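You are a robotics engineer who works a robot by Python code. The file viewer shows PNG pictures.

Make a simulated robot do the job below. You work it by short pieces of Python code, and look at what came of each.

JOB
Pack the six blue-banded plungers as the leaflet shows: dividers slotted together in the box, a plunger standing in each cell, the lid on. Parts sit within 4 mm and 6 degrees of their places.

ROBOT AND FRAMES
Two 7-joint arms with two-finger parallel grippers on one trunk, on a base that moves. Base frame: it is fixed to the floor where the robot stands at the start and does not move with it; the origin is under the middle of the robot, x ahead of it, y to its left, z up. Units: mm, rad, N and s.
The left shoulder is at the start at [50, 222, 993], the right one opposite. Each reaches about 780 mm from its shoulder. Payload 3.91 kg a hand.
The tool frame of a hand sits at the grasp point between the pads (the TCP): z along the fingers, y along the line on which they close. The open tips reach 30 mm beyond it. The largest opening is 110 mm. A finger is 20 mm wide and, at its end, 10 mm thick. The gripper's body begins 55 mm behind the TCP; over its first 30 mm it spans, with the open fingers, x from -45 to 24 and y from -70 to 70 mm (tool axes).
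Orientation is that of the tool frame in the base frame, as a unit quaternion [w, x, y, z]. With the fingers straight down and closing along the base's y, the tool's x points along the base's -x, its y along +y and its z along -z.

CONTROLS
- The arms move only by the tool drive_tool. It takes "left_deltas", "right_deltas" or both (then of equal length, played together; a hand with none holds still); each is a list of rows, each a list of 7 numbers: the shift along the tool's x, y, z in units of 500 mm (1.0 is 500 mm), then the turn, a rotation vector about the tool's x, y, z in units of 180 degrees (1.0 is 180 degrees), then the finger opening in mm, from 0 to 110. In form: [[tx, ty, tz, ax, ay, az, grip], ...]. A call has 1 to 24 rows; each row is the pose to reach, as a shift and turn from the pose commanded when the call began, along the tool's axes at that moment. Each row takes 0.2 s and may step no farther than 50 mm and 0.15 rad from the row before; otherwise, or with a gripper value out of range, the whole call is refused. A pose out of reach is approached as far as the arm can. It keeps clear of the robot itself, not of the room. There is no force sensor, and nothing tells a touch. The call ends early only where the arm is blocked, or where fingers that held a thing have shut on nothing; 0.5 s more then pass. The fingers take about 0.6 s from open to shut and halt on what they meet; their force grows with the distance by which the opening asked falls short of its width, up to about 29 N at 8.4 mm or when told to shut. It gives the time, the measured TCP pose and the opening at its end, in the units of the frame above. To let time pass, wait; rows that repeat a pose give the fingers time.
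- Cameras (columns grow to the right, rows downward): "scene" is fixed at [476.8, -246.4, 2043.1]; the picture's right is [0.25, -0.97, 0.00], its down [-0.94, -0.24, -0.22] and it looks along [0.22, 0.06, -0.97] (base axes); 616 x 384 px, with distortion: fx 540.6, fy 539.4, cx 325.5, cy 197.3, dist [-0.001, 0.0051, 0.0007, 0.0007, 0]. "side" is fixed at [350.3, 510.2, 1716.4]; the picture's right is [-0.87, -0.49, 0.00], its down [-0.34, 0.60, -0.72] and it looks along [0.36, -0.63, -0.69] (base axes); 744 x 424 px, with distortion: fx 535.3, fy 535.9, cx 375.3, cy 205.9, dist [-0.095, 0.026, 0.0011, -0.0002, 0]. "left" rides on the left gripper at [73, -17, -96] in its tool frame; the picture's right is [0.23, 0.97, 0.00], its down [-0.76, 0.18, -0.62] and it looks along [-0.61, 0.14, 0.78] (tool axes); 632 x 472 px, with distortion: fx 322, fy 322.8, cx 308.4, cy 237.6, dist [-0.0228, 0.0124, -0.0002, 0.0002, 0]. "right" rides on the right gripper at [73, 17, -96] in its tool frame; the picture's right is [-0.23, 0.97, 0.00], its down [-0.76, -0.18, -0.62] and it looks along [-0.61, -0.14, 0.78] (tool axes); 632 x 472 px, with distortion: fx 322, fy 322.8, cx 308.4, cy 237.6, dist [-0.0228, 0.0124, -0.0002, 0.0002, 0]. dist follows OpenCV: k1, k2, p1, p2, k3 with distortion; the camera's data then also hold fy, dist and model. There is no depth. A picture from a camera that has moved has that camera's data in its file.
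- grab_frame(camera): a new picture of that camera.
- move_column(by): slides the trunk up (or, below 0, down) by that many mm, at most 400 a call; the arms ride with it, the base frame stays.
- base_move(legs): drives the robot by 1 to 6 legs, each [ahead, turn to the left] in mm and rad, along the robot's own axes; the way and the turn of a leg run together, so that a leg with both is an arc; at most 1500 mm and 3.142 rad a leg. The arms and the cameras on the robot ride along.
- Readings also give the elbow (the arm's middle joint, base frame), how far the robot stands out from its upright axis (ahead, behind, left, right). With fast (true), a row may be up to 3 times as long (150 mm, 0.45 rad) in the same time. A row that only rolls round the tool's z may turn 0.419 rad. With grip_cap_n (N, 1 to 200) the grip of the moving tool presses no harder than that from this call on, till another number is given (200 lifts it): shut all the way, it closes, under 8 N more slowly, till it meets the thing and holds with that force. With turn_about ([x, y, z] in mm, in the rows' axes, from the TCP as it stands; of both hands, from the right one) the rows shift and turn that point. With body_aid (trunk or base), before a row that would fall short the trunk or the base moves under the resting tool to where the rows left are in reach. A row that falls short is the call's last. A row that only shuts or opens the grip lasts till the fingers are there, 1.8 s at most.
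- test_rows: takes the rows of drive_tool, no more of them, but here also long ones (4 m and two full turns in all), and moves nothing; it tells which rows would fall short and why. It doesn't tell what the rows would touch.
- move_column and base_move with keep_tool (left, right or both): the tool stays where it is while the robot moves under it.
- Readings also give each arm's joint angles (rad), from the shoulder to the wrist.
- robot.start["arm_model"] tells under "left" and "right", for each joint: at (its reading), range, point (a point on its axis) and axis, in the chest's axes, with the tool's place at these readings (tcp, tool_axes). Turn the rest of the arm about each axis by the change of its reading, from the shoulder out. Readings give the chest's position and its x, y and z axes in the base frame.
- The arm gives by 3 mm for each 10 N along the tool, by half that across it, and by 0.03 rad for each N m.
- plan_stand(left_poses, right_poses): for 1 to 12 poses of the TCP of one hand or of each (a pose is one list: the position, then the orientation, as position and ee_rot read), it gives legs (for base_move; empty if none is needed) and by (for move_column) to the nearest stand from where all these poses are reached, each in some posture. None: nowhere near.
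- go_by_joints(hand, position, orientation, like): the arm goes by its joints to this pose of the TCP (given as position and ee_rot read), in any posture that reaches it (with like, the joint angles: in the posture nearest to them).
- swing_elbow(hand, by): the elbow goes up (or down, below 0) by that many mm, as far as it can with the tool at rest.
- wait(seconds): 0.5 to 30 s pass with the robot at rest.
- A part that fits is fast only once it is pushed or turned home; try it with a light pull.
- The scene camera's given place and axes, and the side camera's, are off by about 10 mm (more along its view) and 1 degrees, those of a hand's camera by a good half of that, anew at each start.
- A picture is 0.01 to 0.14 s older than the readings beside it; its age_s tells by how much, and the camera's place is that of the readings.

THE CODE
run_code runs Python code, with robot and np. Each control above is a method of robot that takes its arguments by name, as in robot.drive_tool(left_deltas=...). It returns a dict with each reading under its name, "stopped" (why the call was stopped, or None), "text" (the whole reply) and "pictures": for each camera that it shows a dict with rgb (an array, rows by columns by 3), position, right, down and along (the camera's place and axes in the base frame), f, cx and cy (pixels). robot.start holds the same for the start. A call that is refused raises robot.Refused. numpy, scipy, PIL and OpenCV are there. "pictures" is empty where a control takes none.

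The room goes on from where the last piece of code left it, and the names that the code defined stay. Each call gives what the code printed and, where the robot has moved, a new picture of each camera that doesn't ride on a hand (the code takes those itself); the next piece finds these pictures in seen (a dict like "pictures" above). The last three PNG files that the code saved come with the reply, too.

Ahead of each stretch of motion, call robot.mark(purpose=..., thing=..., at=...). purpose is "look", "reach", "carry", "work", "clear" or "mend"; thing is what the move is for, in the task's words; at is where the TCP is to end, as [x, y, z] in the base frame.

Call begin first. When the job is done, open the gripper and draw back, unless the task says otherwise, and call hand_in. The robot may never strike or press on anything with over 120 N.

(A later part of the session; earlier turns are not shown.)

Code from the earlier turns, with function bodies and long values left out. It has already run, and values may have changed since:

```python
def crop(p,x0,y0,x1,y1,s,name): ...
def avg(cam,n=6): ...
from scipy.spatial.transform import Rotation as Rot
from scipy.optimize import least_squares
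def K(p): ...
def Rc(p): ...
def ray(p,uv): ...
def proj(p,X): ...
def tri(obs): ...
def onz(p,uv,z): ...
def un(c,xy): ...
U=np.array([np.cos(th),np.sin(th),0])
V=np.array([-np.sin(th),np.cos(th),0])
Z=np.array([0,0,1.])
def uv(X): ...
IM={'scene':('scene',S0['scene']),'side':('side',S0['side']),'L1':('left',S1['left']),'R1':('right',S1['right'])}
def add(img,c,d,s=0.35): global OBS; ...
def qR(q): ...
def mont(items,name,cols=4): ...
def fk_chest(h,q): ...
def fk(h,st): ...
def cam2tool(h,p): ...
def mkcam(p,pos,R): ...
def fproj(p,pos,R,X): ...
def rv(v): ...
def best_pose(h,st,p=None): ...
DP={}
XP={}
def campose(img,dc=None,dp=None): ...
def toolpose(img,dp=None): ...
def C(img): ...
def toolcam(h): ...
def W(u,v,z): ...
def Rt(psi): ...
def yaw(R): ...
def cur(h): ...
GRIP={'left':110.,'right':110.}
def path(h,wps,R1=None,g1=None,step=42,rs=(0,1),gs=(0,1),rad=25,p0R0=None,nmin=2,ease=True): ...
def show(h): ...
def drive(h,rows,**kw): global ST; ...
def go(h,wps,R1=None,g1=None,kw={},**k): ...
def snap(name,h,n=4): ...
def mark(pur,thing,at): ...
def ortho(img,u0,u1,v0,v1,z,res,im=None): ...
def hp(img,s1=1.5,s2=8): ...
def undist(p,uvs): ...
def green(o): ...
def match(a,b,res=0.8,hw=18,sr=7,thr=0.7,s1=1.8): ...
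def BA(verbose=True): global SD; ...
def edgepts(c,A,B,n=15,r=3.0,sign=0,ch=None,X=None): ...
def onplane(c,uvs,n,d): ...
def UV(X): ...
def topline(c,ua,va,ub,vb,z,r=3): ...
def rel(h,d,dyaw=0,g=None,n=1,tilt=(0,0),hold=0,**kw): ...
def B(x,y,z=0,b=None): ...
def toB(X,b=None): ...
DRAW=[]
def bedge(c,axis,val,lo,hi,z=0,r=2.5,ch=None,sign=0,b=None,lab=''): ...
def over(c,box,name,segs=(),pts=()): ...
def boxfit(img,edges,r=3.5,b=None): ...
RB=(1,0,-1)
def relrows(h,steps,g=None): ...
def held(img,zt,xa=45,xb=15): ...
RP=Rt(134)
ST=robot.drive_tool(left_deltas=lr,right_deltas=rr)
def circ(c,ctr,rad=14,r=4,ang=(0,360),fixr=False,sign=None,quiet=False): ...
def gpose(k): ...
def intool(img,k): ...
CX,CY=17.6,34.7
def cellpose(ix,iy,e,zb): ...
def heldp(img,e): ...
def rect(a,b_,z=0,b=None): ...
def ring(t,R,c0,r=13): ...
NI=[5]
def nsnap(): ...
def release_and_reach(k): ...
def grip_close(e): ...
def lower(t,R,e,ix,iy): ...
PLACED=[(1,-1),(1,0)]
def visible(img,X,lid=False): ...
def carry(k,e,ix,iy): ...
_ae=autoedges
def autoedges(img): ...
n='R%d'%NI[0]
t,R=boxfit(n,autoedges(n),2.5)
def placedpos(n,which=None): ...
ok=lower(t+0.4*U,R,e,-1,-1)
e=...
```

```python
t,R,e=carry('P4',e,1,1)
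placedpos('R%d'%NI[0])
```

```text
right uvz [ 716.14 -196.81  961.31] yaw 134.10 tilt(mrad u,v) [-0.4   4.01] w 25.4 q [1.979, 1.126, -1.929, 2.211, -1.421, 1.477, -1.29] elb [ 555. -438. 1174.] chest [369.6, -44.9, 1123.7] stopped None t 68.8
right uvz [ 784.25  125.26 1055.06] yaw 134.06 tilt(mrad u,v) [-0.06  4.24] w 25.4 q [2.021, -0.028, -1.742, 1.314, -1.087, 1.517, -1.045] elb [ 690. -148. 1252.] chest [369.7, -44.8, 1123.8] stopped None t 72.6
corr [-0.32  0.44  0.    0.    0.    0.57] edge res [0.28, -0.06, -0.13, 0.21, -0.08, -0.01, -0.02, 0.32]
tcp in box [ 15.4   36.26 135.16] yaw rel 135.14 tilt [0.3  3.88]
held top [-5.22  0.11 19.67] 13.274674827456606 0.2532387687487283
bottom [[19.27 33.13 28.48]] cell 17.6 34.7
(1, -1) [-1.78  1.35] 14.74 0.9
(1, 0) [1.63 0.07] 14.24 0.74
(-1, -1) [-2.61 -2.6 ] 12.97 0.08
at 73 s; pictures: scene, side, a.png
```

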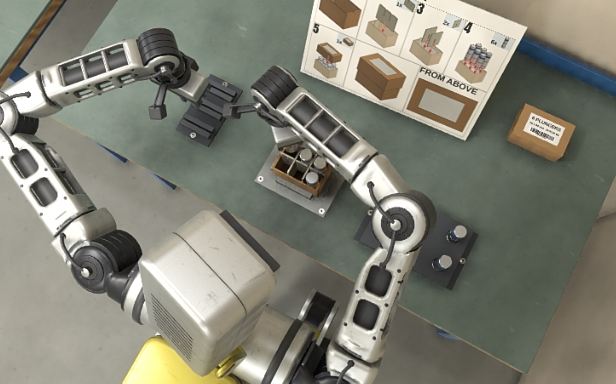

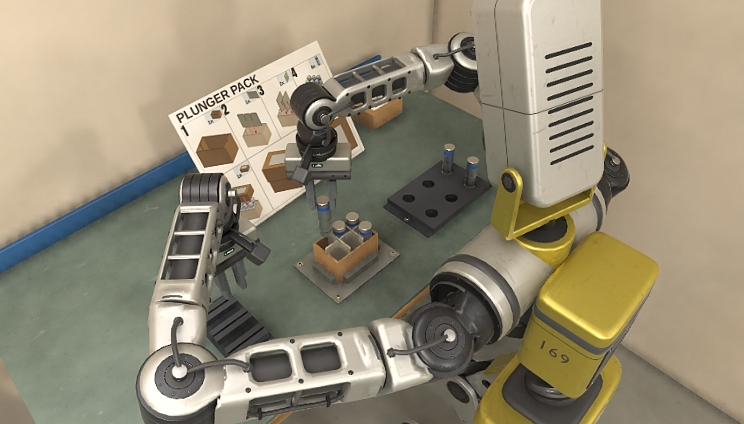

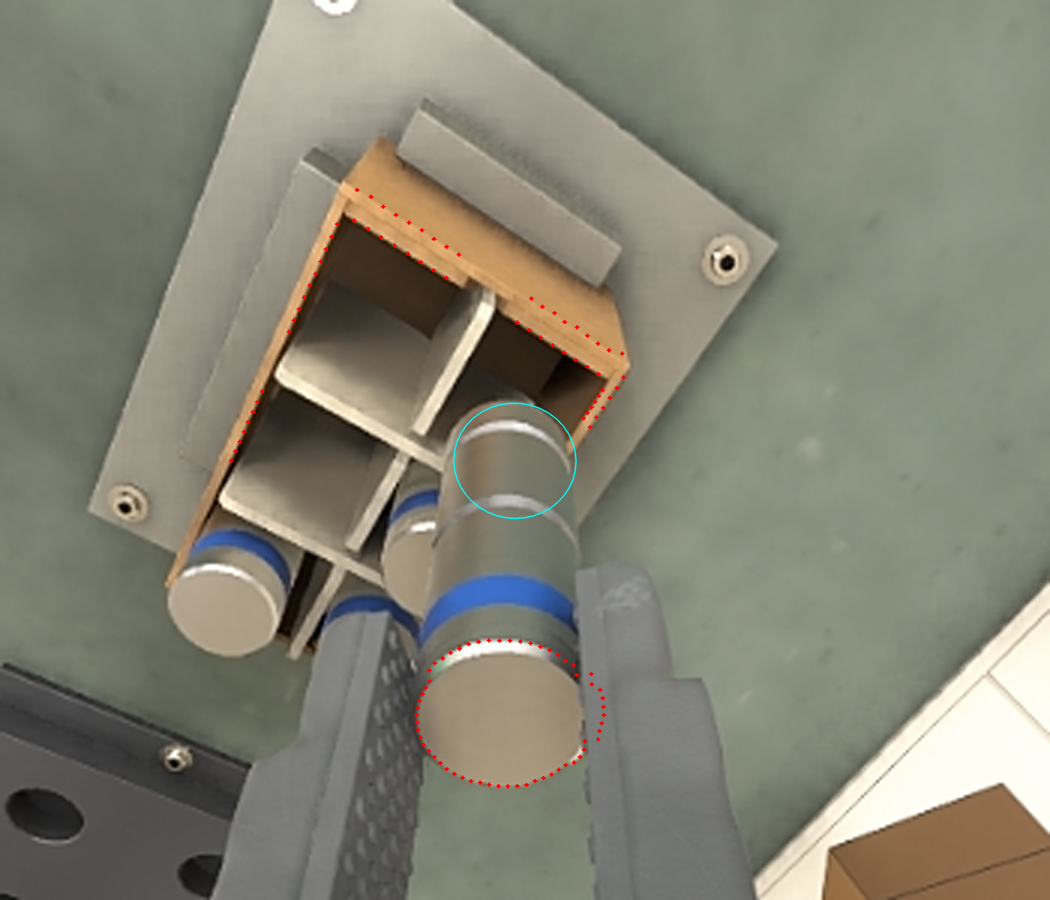

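```python
def circ3(c,px,ctr,rad=12.92):
    def res(x):
        e=onplane(c,px,Z,x[2]);return np.hypot(e[:,0]-x[0],e[:,1]-x[1])-rad
    s=least_squares(res,ctr,loss='cauchy',f_scale=.1);return s.x,np.median(abs(s.fun))
def heldp3(img,e):
    tc=toolcam('right');tc['rgb']=IM[img][1]['rgb'];ct,rad,m=circ(tc,[e[0],0,e[2]+1],13,r=4);px=DRAW[-1]
    q=onplane(tc,px,Z,ct[2]);px=px[q[:,1]<9.5];x,m=circ3(tc,px,ct);print(img,'held top 3d',x-Z,m);return x-Z
for n,ee in[('R4',[-1.5,0,18.4]),('R7',[-2.7,0,18.8]),('R10',[-2.6,0,19.3]),('R13',[-4,0,17])]: x=heldp3(n,ee)
e=x
t11,R11=boxfit('R11',autoedges('R11'),3.5);print('third, when set down',toB([t11+R11@[-2.6,0.1,19.3],t11+R11@[-2.6,0.1,107.3]])[:,:2]-[-CX,-CY])
c=C('R13');ct,rad,m=circ(c,B(-CX-2,-CY-2,26),13,r=4);print(toB(circ3(c,DRAW[-1],ct)[0]))
over(c,(170,100,370,280,5),'a.png',segs=[ring(t,R,[e[0],0.1,e[2]+87])])
```

```text
R4 held top 3d [-1.13  0.32 17.83] 0.09139250531473664
R7 held top 3d [-2.51  0.43 18.68] 0.11412645772838026
R10 held top 3d [-1.91  0.16 18.34] 0.12374293162681305
R13 held top 3d [-4.52 -0.34 17.83] 0.177453053074764
corr [-0.72 -0.06  0.    0.    0.   -0.29] edge res [0.11, -0.08, -0.07, 0.01, -0.08, 0.0, 0.08]
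tcp in box [-20.99 -34.78  45.71] yaw rel 134.96 tilt [-3.83 -5.98]
third, when set down [[-1.56 -1.96]
 [-1.88 -2.5 ]]
[[-20.22 -36.69  26.85]]
at 73 s; pictures: a.png
```

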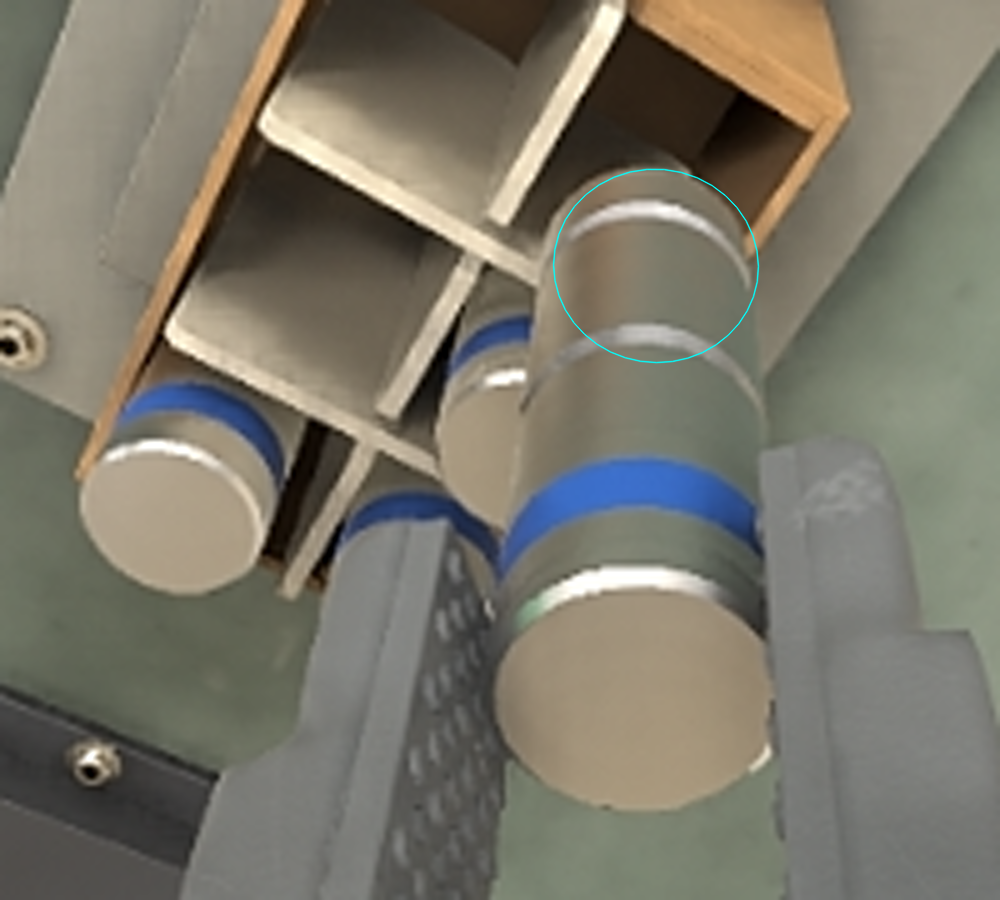

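```python
def lower1(t,R,e,ix,iy):
    mid=toB([t+R@[e[0],e[1],e[2]+70]])[0];d=uv(B(ix*CX,iy*CY,-55+18)-B(*mid));d[1]+=1.0;d[0]*=0.8;print('move',d)
    assert np.hypot(d[0],d[1])<5
    H=-d[2];zs=[5,14,29,47,64,H-7,H]
    drive('right',relrows('right',[((d[0],d[1],-z),) for z in zs]))
    n=nsnap();t,R=boxfit(n,autoedges(n),3.5);x=heldp3(n,e);bt=toB([t+R@[e[0],e[1],e[2]+88]])[0];print('bottom off',bt-[ix*CX,iy*CY,-61.3])
    over(C(n),(60,0,560,340,2.4),'b.png',pts=DRAW)
    return bt,abs(x[0]-e[0])<1.2 and bt[2]<-52 and abs(DP[n][5])<8
def lower2(bt,e,ix,iy):
    d=uv(B(ix*CX,iy*CY,-61.7)-B(*bt));d[:2]*=0.85
    drive('right',relrows('right',[((d[0],d[1],d[2]*k),) for k in(.3,.65,1)]))
    n=nsnap();t,R=boxfit(n,autoedges(n),3.5);bt=toB([t+R@[e[0],e[1],e[2]+88]])[0];print('set down off',bt-[ix*CX,iy*CY,-61.3]);return n
e=np.array([-4.3,-0.4,17.6])
bt,ok=lower1(t,R,e,1,1)
if ok:
    n=lower2(bt,e,1,1)
    c=C(n);ct,rad,m=circ(c,B(-CX-2,-CY-2,26),13,r=4);print('third',toB(ct),rad,m,toB(circ3(c,DRAW[-1],ct)[0]))
```

```text
move [ -0.45   2.43 -84.55]
right uvz [783.71 127.27 969.22] yaw 134.14 tilt(mrad u,v) [-1.13  4.01] w 25.4 q [1.909, -0.04, -1.861, 1.393, -1.173, 1.346, -1.0] elb [ 701. -144. 1214.] chest [368.9, -46.5, 1121.8] stopped None t 74.4
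corr [-0.47  0.38  0.    0.    0.    3.79] edge res [0.15, -0.08, 0.15, -0.04, -0.37]
tcp in box [14.67 37.83 49.47] yaw rel 135.33 tilt [-1.05  4.29]
R14 held top 3d [-5.23 -0.65 18.53] 0.11705411834639534
bottom off [-0.27  0.27  5.15]
right uvz [784.02 126.22 964.32] yaw 134.11 tilt(mrad u,v) [0.08 3.76] w 25.4 q [1.901, -0.04, -1.868, 1.395, -1.18, 1.337, -0.998] elb [ 702. -144. 1212.] chest [368.8, -46.5, 1121.8] stopped None t 75.3
corr [-0.47  0.19  0.    0.    0.    2.01] edge res [0.08, -0.05, 0.09, 0.04, -0.55]
tcp in box [15.3  36.83 44.59] yaw rel 135.24 tilt [0.27 4.12]
set down off [ 0.49 -0.74  0.28]
third [[-20.04 -37.05  26.  ]] 13.038750381817035 0.07984700861133298 [[-20.06 -35.93  26.8 ]]
at 75 s; pictures: scene, side, b.png
```

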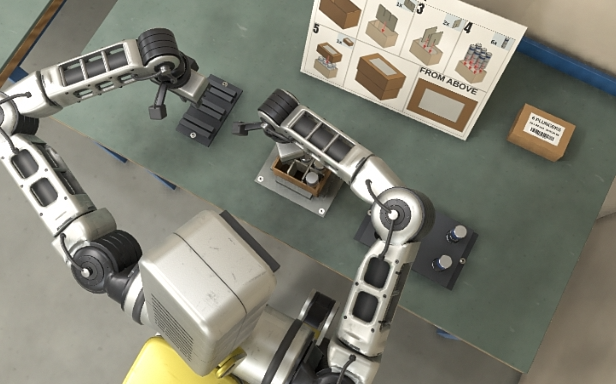

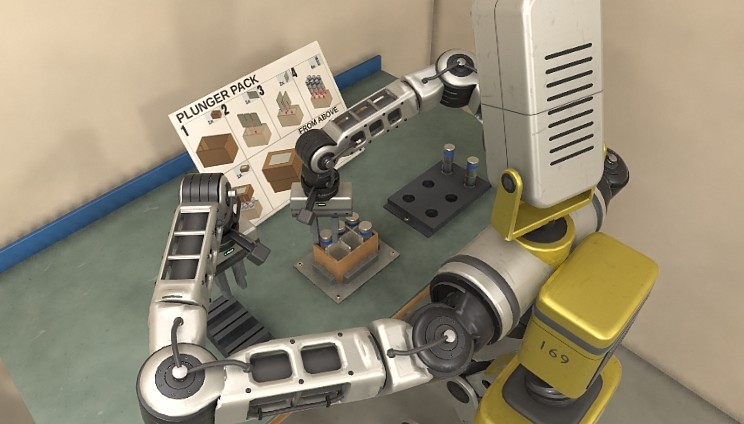

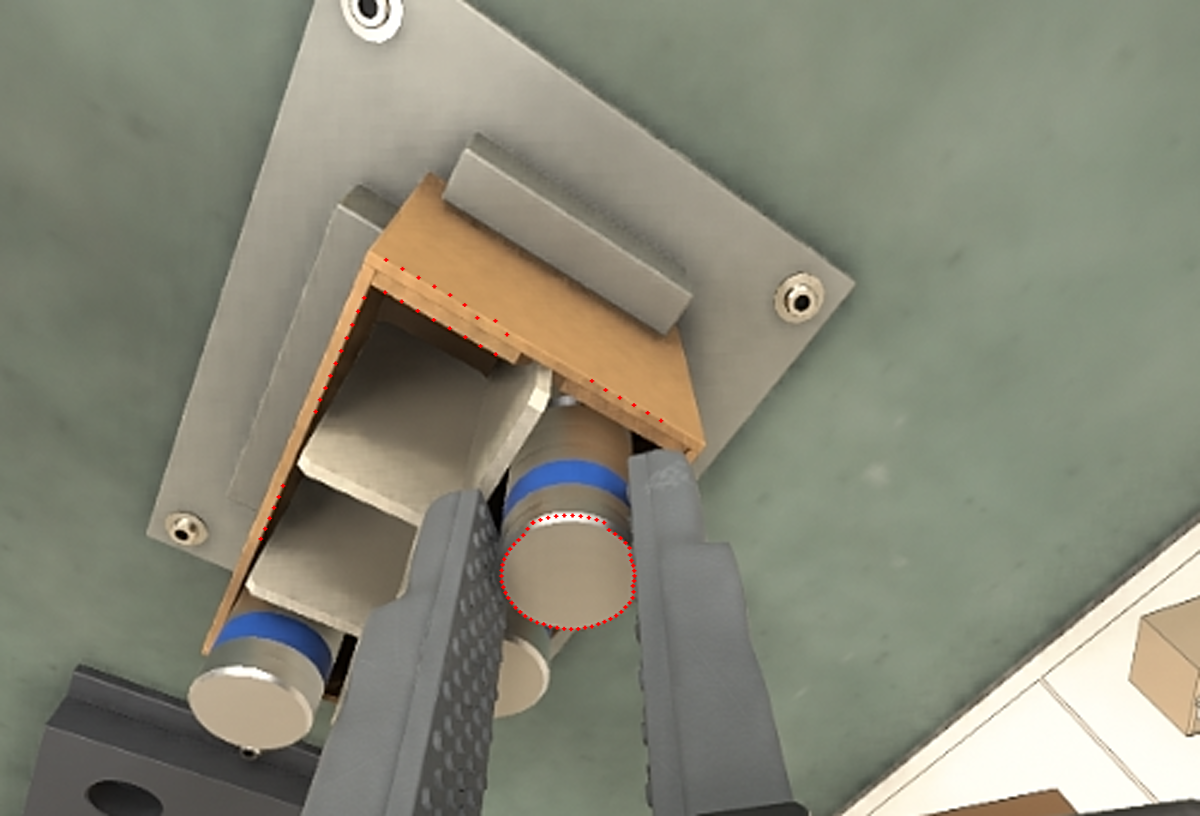

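```python
wv=UV(onplane(C('side'),[un((430,80,3.5),(660,915)),un((430,80,3.5),(920,1090))],Z,0));print('wall foot',wv)
print('bench right edge',UV(onplane(C('R1'),[(4,0),(150,222)],Z,850)))
if wv[:,1].max()<-570:
    PLACED.append((1,1))
    _gp=gpose
    def gpose(k): return _gp(k)-0.7*U-1.6*V
    e=release_and_reach('P2')
```

```text
wall foot [[ 295.44 -807.32    0.  ]
 [   3.79 -798.17    0.  ]]
bench right edge [[ 650.44 -530.57  850.  ]
 [ 908.5  -532.78  850.  ]]
right uvz [784.21 126.84 964.49] yaw 134.05 tilt(mrad u,v) [1.65 1.1 ] w 34.5 q [1.902, -0.044, -1.868, 1.391, -1.182, 1.34, -0.998] elb [ 699. -144. 1212.] chest [368.6, -46.5, 1121.9] stopped None t 76.1
right uvz [ 784.8  -269.19  963.33] yaw 134.20 tilt(mrad u,v) [ 1.37 -4.77] w 40.2 q [2.002, 1.136, -2.004, 1.883, -1.417, 1.484, -1.639] elb [ 553. -437. 1174.] chest [369.6, -46.0, 1123.8] stopped None t 79.3
plunger top in tool [-3.2   0.18 20.64] rad 12.950057417850699 0.12159645899402882 world [ 786.7  -271.09  941.57]
at 79 s; pictures: scene, side, a.png
```

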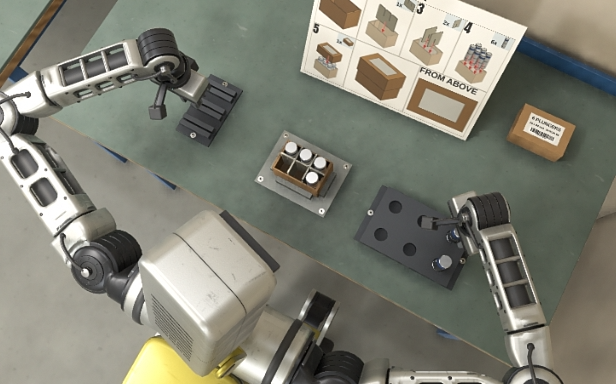

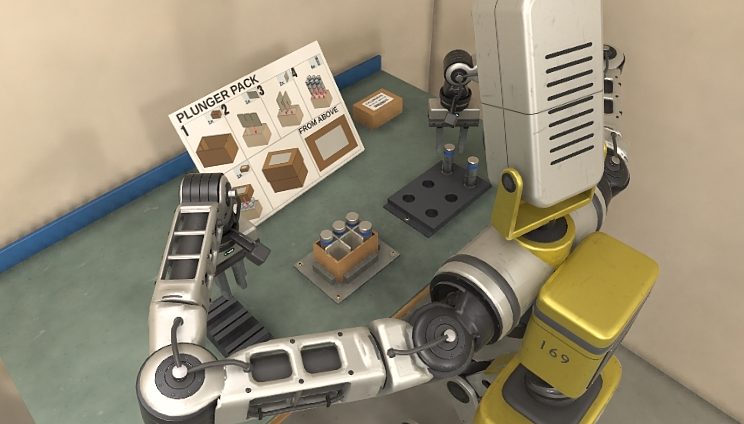

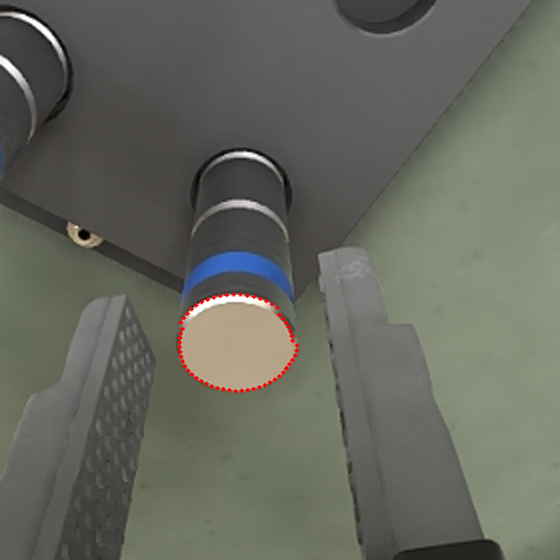

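```python
def grip_close(e):
    d=uv(RP[:,1]*e[1]*0.6+RP[:,0]*(e[0]+2.3)*0.6);d[2]=float(np.clip(18.5-e[2],-2.5,2.5))
    drive('right',relrows('right',[(tuple(d),0,(0,0),34),(tuple(d),0,(0,0),0)]))
def carry(k,e,ix,iy):
    grip_close(e);assert 21<ST['right_width']<28
    p0,_=cur('right');e=e.copy();e[2]=p0[2]-XP[k][2];e[0]=(e[0]-2.3)/2
    tg=cellpose(ix,iy,e,28)+0.8*U
    mark('carry','plunger',cellpose(ix,iy,e,-61.3))
    go('right',[p0+116*Z,tg+22*Z,tg],RP,step=40,rad=45)
    n=nsnap();t,R=boxfit(n,autoedges(n),2.8)
    x=heldp3(n,e);e[0]=x[0]-(e[2]-x[2])*0.75+0.4;e[1]=x[1]*.5
    print('e',e,'bottom',toB([t+R@[e[0],e[1],e[2]+88]]),'cell',ix*CX,iy*CY)
    over(C(n),(130,0,480,300,3),'a.png',segs=[ring(t,R,[e[0],e[1],e[2]+87])],pts=DRAW)
    return t,R,e
t,R,e=carry('P2',e,-1,0)
```

```text
right uvz [ 785.14 -269.53  963.71] yaw 134.16 tilt(mrad u,v) [ 3.73 -5.77] w 25.3 q [2.002, 1.136, -2.002, 1.881, -1.419, 1.485, -1.639] elb [ 553. -437. 1174.] chest [369.5, -45.8, 1123.8] stopped None t 80.0
right uvz [ 747.31   91.65 1055.92] yaw 134.14 tilt(mrad u,v) [-2.46  3.48] w 25.3 q [2.114, 0.105, -1.782, 1.581, -1.025, 1.435, -0.958] elb [ 676. -188. 1275.] chest [369.7, -46.0, 1123.6] stopped None t 83.1
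corr [-0.5   0.32  0.    0.    0.   -0.25] edge res [-0.08, 0.01, -0.01, -0.29, -0.28, 0.11, 1.06]
tcp in box [-21.52   1.88 136.33] yaw rel 135.13 tilt [-2.19  3.43]
R17 held top 3d [-2.45  0.38 19.76] 0.12571478089238752
e [-3.08  0.19 21.14] bottom [[-19.45   0.22  27.18]] cell -17.6 0.0
at 83 s; pictures: scene, side, a.png
```

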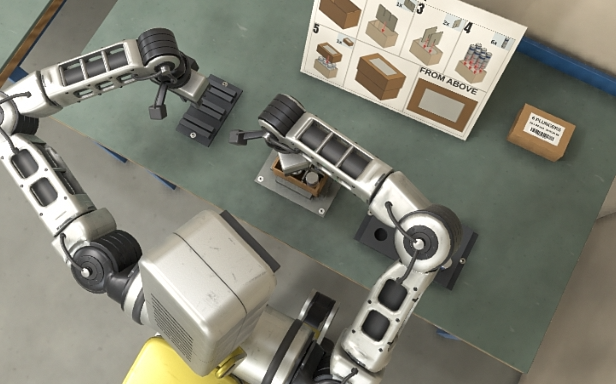

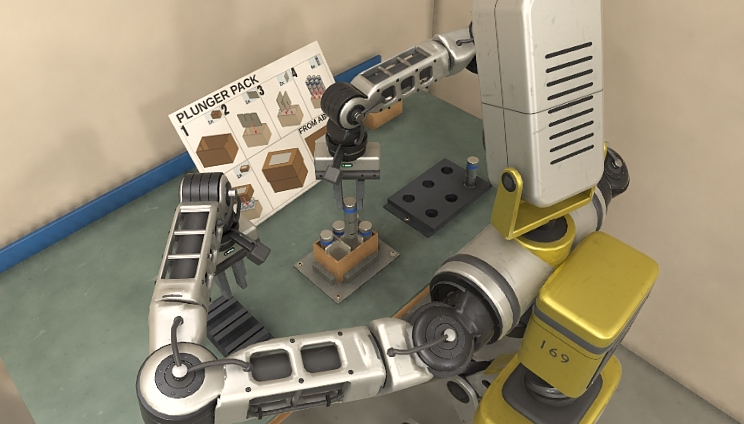

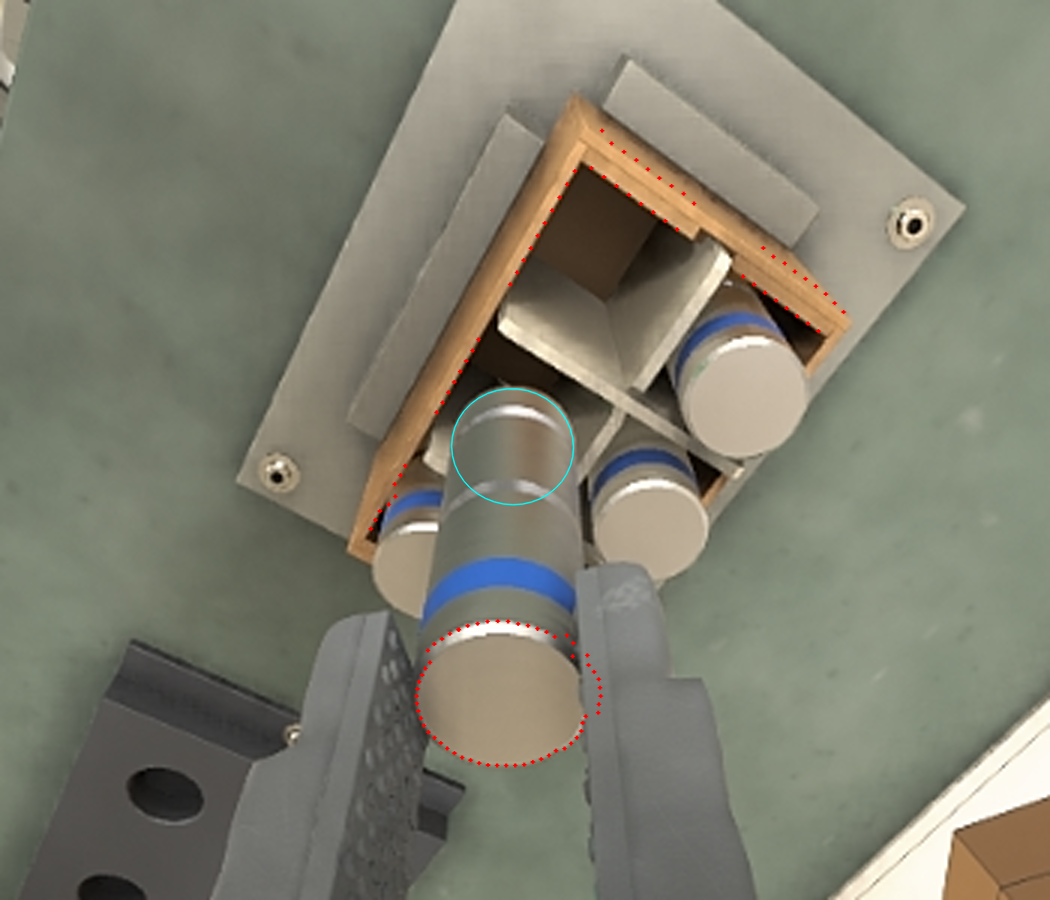

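```python
placedpos('R%d'%NI[0],[(1,1),(1,0)])
e[2]=20.8
bt,ok=lower1(t,R,e,-1,0)
if ok:
    n=lower2(bt,e,-1,0)
    t,R=toolpose(n);off=toB([t+R@[e[0],e[1],e[2]+88]])[0]-[-CX,0,-61.3]
    if np.hypot(*off[:2])<2.2 and off[2]<1.5:
        PLACED.append((-1,0));e=release_and_reach('P5')
```

```text
(1, 1) [-0.53 -0.22] 12.85 0.18
(1, 0) [ 0.69 -0.99] 12.89 0.13
move [  1.44   0.81 -82.52]
right uvz [750.54  92.18 972.8 ] yaw 133.71 tilt(mrad u,v) [-3.61  3.46] w 25.3 q [1.991, 0.079, -1.899, 1.642, -1.15, 1.271, -0.902] elb [ 693. -179. 1238.] chest [369.8, -46.0, 1124.0] stopped None t 84.8
corr [-0.36  0.9   0.    0.    0.   -3.12] edge res [-0.05, 0.03, -0.03, -0.09, -0.02, 0.17]
tcp in box [-17.87   2.69  53.07] yaw rel 134.53 tilt [-3.26  3.95]
R18 held top 3d [-2.55 -0.01 19.86] 0.06352081491230344
bottom off [1.66 1.05 5.55]
right uvz [749.9   91.14 967.87] yaw 133.72 tilt(mrad u,v) [-2.82  5.59] w 25.3 q [1.984, 0.082, -1.906, 1.653, -1.161, 1.258, -0.895] elb [ 697. -181. 1234.] chest [369.8, -46.0, 1124.0] stopped None t 85.7
corr [-0.83  0.41  0.    0.    0.   -3.23] edge res [-0.03, 0.03, -0.0, -0.1, -0.03, 0.22]
tcp in box [-19.07   1.5   47.65] yaw rel 134.55 tilt [-2.99  5.15]
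set down off [ 0.49 -0.    0.14]
right uvz [748.18  92.13 967.84] yaw 133.71 tilt(mrad u,v) [-2.21  5.13] w 34.5 q [1.986, 0.08, -1.906, 1.656, -1.161, 1.257, -0.89] elb [ 694. -182. 1234.] chest [369.6, -46.0, 1124.1] stopped None t 86.3
right uvz [ 715.22 -268.99  959.67] yaw 134.25 tilt(mrad u,v) [-2.94  0.23] w 40.6 q [2.122, 1.328, -2.089, 2.159, -1.452, 1.52, -1.546] elb [ 500. -461. 1163.] chest [369.0, -45.1, 1124.8] stopped None t 89.4
plunger top in tool [-1.11  0.58 16.84] rad 12.93523773533235 0.11778611978217057 world [ 716.44 -269.82  941.65]
at 89 s; pictures: scene, side, b.png, a.png
```

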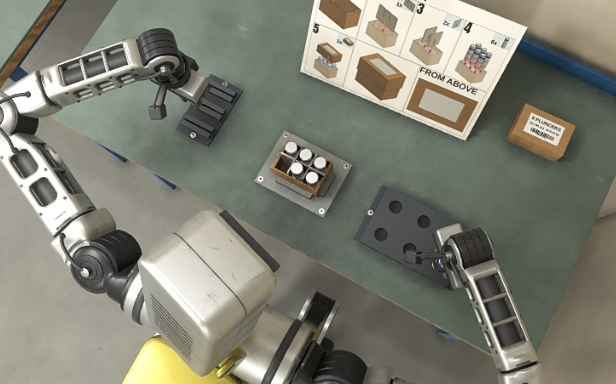

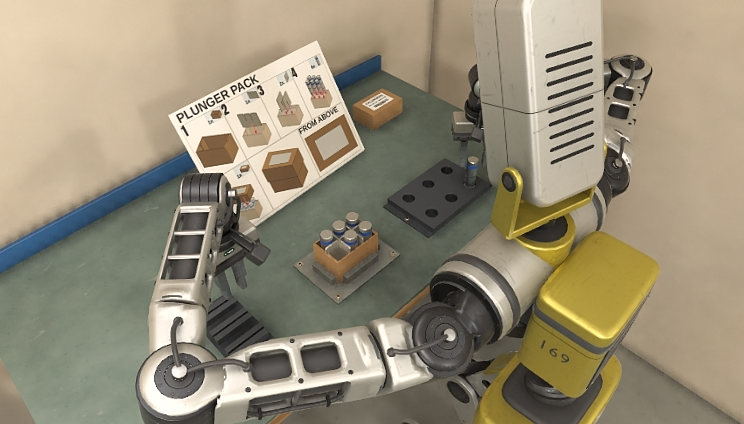

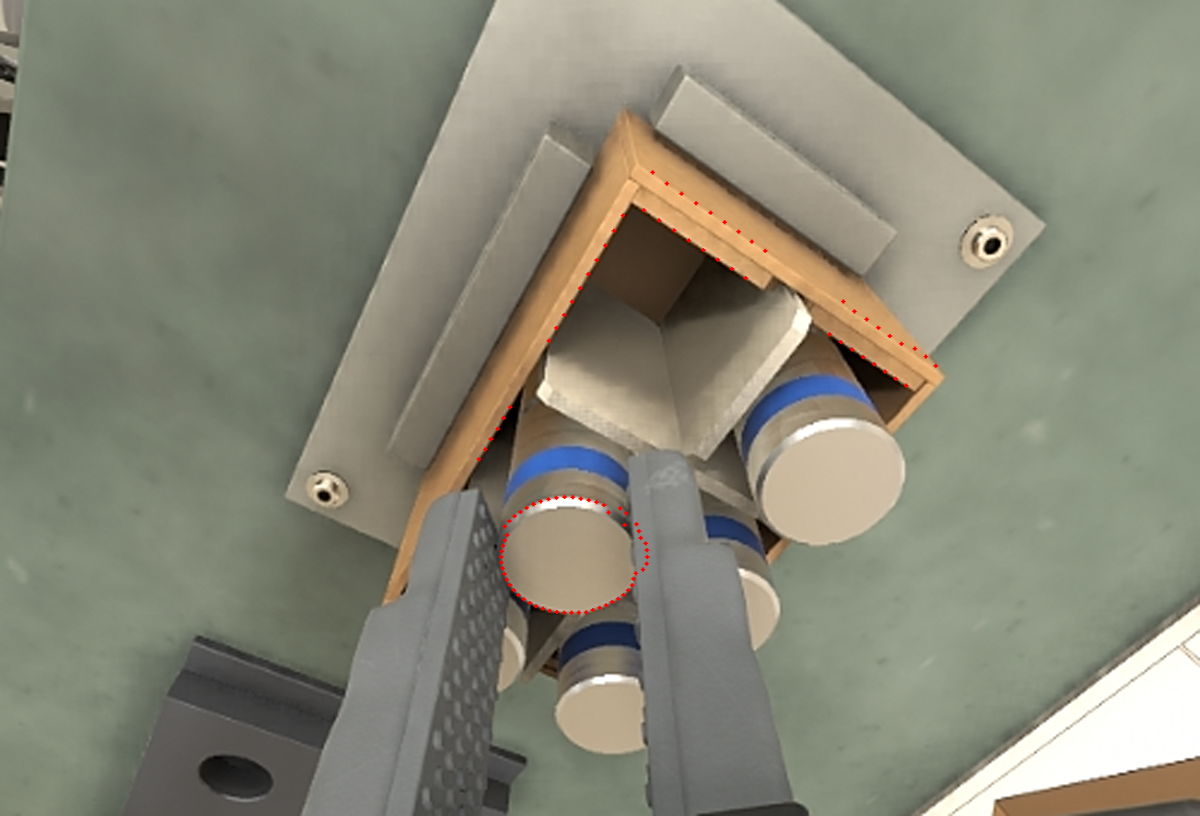

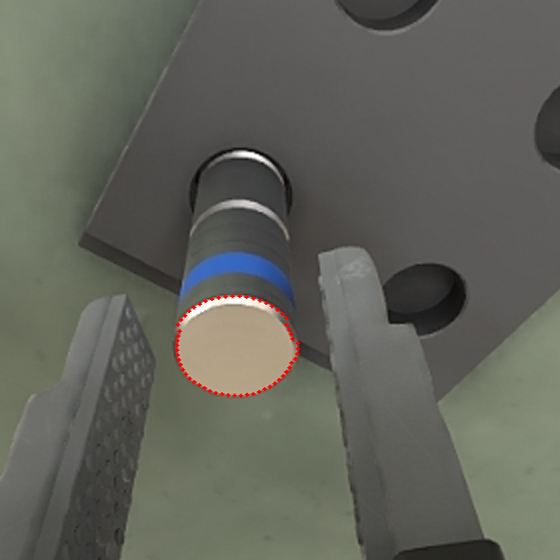

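```python
t,R,e=carry('P5',e,-1,1)
```

```text
right uvz [ 716.41 -268.93  960.83] yaw 134.24 tilt(mrad u,v) [-2.67  0.42] w 25.5 q [2.124, 1.325, -2.084, 2.157, -1.447, 1.524, -1.545] elb [ 501. -461. 1163.] chest [369.2, -45.3, 1124.8] stopped None t 90.6
right uvz [ 747.47  126.71 1052.56] yaw 133.75 tilt(mrad u,v) [1.14 0.04] w 25.5 q [2.143, -0.021, -1.826, 1.464, -0.965, 1.405, -0.974] elb [ 671. -150. 1281.] chest [368.9, -44.5, 1122.1] stopped None t 94.4
corr [-0.18 -0.36  0.    0.    0.   -0.41] edge res [0.02, 0.0, -0.05, 0.02, 0.08, 0.01, -0.92]
tcp in box [-20.56  35.73 133.28] yaw rel 134.75 tilt [2.08 0.33]
R21 held top 3d [-0.76  0.44 16.78] 0.17734370569300673
e [-1.41  0.22 18.18] bottom [[-19.19  34.93  27.1 ]] cell -17.6 34.7
at 94 s; pictures: scene, side, a.png
```

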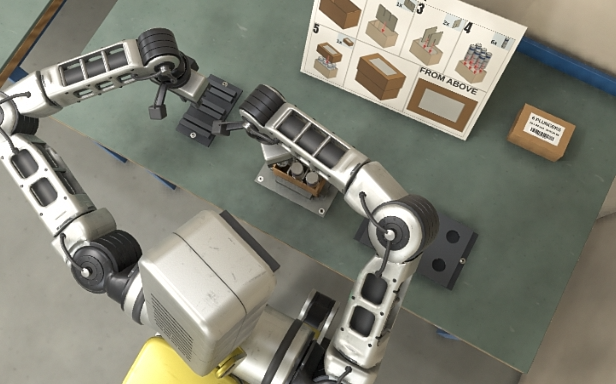

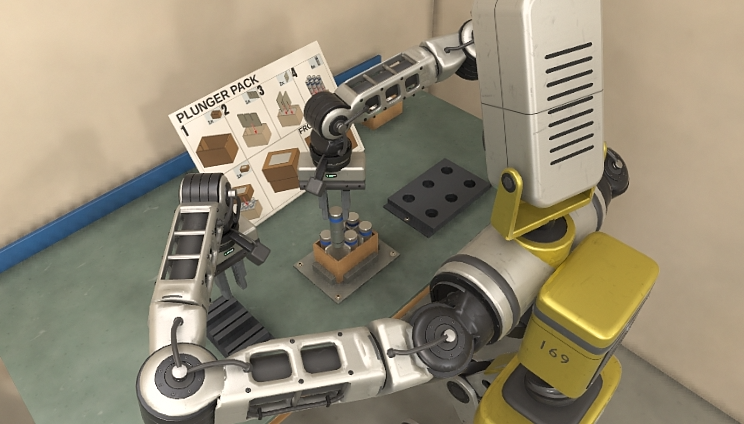

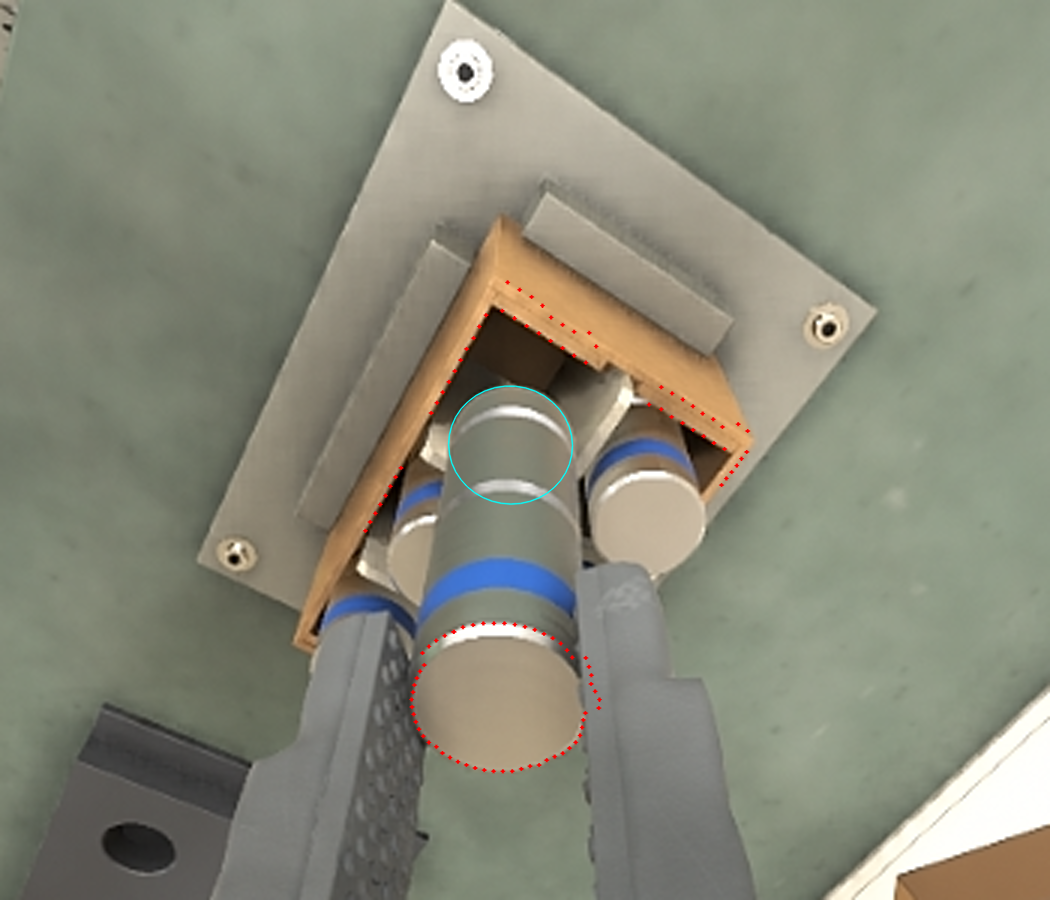

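```python
bt,ok=lower1(t+0.6*U+0.4*V,R,e,-1,1)
if ok: n=lower2(bt,e,-1,1)
def quat(R):
    q=Rot.from_matrix(R).as_quat();return [float(q[3]),float(q[0]),float(q[1]),float(q[2])]
LID=W(1092,-345.2,897.7)
poses=[[*map(float,x),*quat(Rt(89.5))] for x in[LID+5*Z,LID+85*Z,B(0,0,33),B(0,0,100)]]
r=robot.plan_stand(right_poses=poses);print(r['text'])
```

```text
move [  0.82   0.35 -82.1 ]
right uvz [749.63 127.2  973.16] yaw 133.70 tilt(mrad u,v) [1.34 0.34] w 25.5 q [2.018, -0.045, -1.923, 1.529, -1.084, 1.253, -0.916] elb [ 685. -144. 1246.] chest [369.1, -44.4, 1122.1] stopped None t 96.1
corr [  0.04   0.65   0.     0.     0.   -14.44] edge res [-0.0, 0.02, 0.38, 0.26, -0.02, -0.73]
tcp in box [-18.58  37.57  53.65] yaw rel 133.93 tilt [1.24 0.33]
R22 held top 3d [-0.84  0.08 16.89] 0.08360740351033424
bottom off [0.29 2.05 8.77]
legs: [[0.0, -1.25], [237.2, 0.0], [0.0, 2.297]]
by: -200.0
at 96 s; pictures: scene, side, b.png
```

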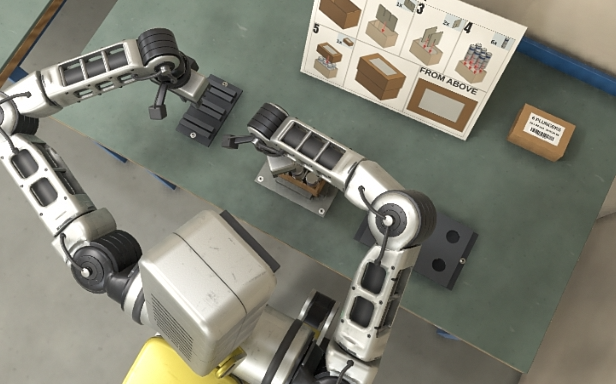

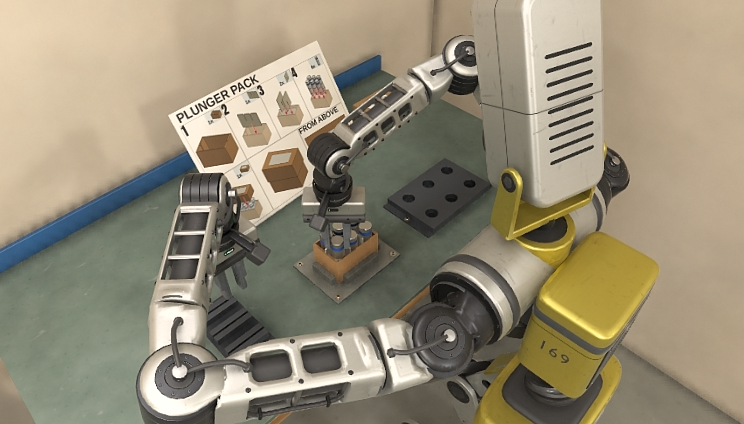

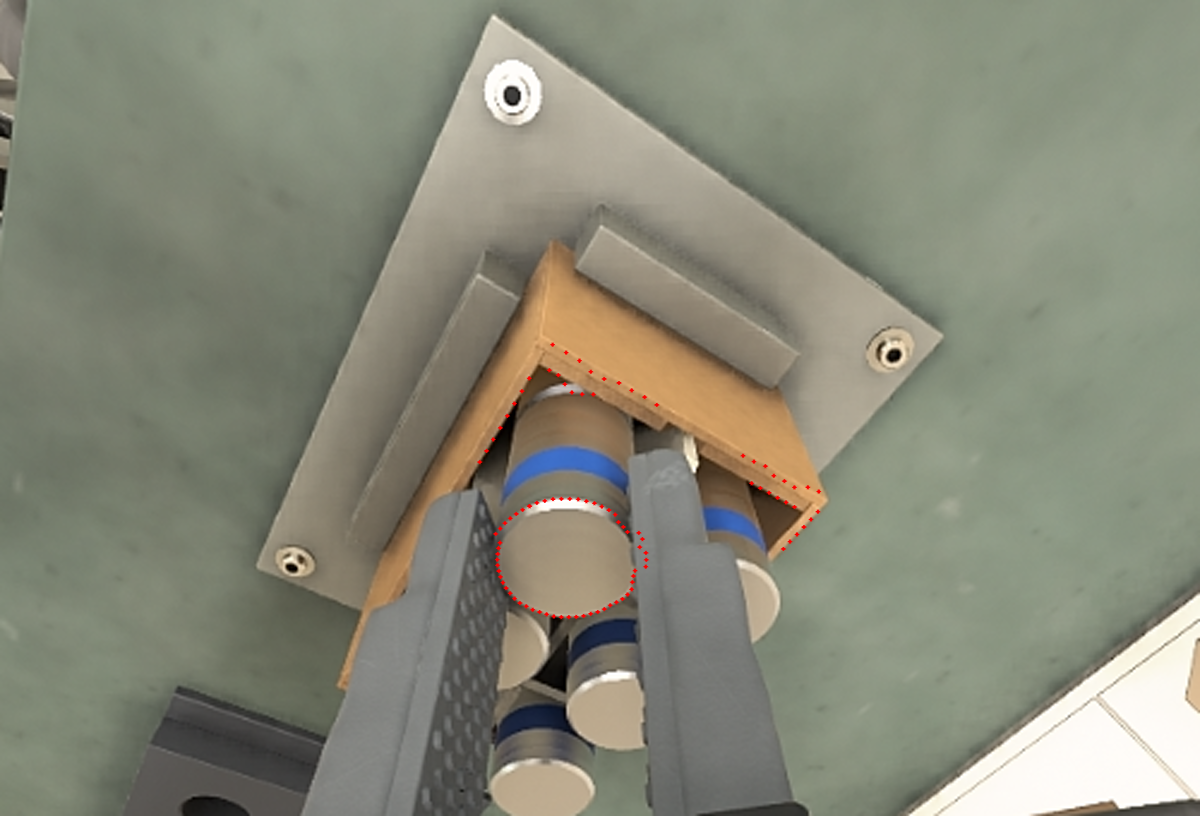

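```python
print(toB([XP[k] for k in['pFL','pNL','pNR','pFR']]))
DP['R22']=np.zeros(6);DP['R21']
c=C('R21');DRAW.clear()
px=bedge(c,0,-69.7,-80,80,-64.6,ch=(1,-1,0.5));py=bedge(c,1,90,-60,60,-64.6,ch=(1,-1,0.5))
EP=[(0,px,-80,80,-64.6,(1,-1,0.5),0),(1,py,-60,60,-64.6,(1,-1,0.5),0)]
_ae2=autoedges
def autoedges(img): return [x for x in _ae2(img) if x[1]!=56.15]+EP
t,R=boxfit('R22',autoedges('R22'),2.5);bt=toB([t+R@[e[0],e[1],e[2]+88]])[0];print(bt-[-CX,CY,-61.3])
if abs(DP['R22'][5])<6: n=lower2(bt-[0,0.4,0],e,-1,1)
```

```text
[[ 69.29  90.17 -64.57]
 [-69.76  90.   -64.64]
 [-69.18 -89.46 -64.53]
 [ 69.76 -88.76 -64.48]]
 x exp -69.7 at 0.0 -> -70.30  yaw -0.00 deg  mad 0.05
 y exp 90 at 0.0 -> 89.84  yaw +0.09 deg  mad 0.05
corr [-0.1   0.07  0.    0.    0.   -0.46] edge res [0.02, -0.13, 0.24, 0.27, -0.0, -0.01]
tcp in box [-18.56  36.97  53.65] yaw rel 134.73 tilt [1.23 0.35]
[0.32 1.47 8.77]
right uvz [750.08 125.21 964.38] yaw 133.76 tilt(mrad u,v) [ 1.19 -0.61] w 25.5 q [2.002, -0.044, -1.937, 1.539, -1.101, 1.236, -0.911] elb [ 692. -142. 1239.] chest [369.0, -44.5, 1122.1] stopped None t 97.0
corr [ 0.23 -0.45  0.    0.    0.   -0.94] edge res [0.07, 0.09, 0.19, 0.21, 0.0, -0.06]
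tcp in box [-17.97  34.72  44.53] yaw rel 134.69 tilt [ 1.22 -0.23]
set down off [ 0.9  -0.85 -0.35]
at 97 s; pictures: scene, side
```

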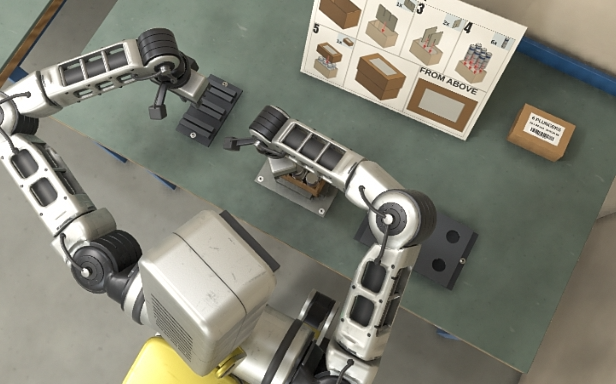

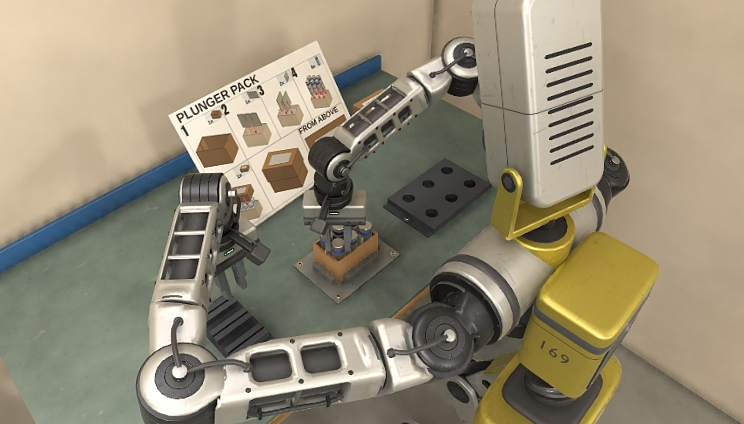

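```python
SA=avg('side');SB=avg('scene')
crop(SA,380,160,744,424,3.5,'a.png');crop(SB,100,180,420,384,3.5,'b.png')
print('edge',UV(onplane(C('scene'),[(160,176),(340,273),(527,374)],Z,850)))
rb=np.array([369.0,-44.8,0]);hd=-0.2415
def equiv(X,R,ahead,turn):
    ch=ahead*(np.sinc(turn/2/np.pi));nb=rb+ch*np.array([np.cos(hd+turn/2),np.sin(hd+turn/2),0]);Q=rv([0,0,-turn]);return rb+Q@(X-nb),Q@R
def test(h,poses):
    p0,R0=cur(h);rows=[[*map(float,R0.T@(X-p0)/500),*map(float,Rot.from_matrix(R0.T@R).as_rotvec()/np.pi),GRIP[h]] for X,R in poses]
    return robot.test_rows(**{h+'_deltas':rows})['text']
p0,R0=cur('right')
for ahead,turn in[(135,0),(150,0),(100,0.25),(70,0.45)]:
    L=[(p0+70*Z,R0),(W(780,-300,1010),Rt(90))]+[equiv(x,Rt(89.5),ahead,turn) for x in[LID+70*Z,LID,LID+50*Z,W(900,-330,1000),B(0,0,100),B(0,0,25)]]
    print(ahead,turn,test('right',L))
print(ST['stands out'])
```

```text
edge [[ 611.04  379.46  850.  ]
 [ 603.92  -88.31  850.  ]
 [ 596.86 -531.71  850.  ]]
135 0 every row is in reach
150 0 every row is in reach
100 0.25 every row is in reach
70 0.45 every row is in reach
[449.0, 293.0, 550.0, 293.0]
at 97 s; pictures: scene, side, a.png, b.png
```

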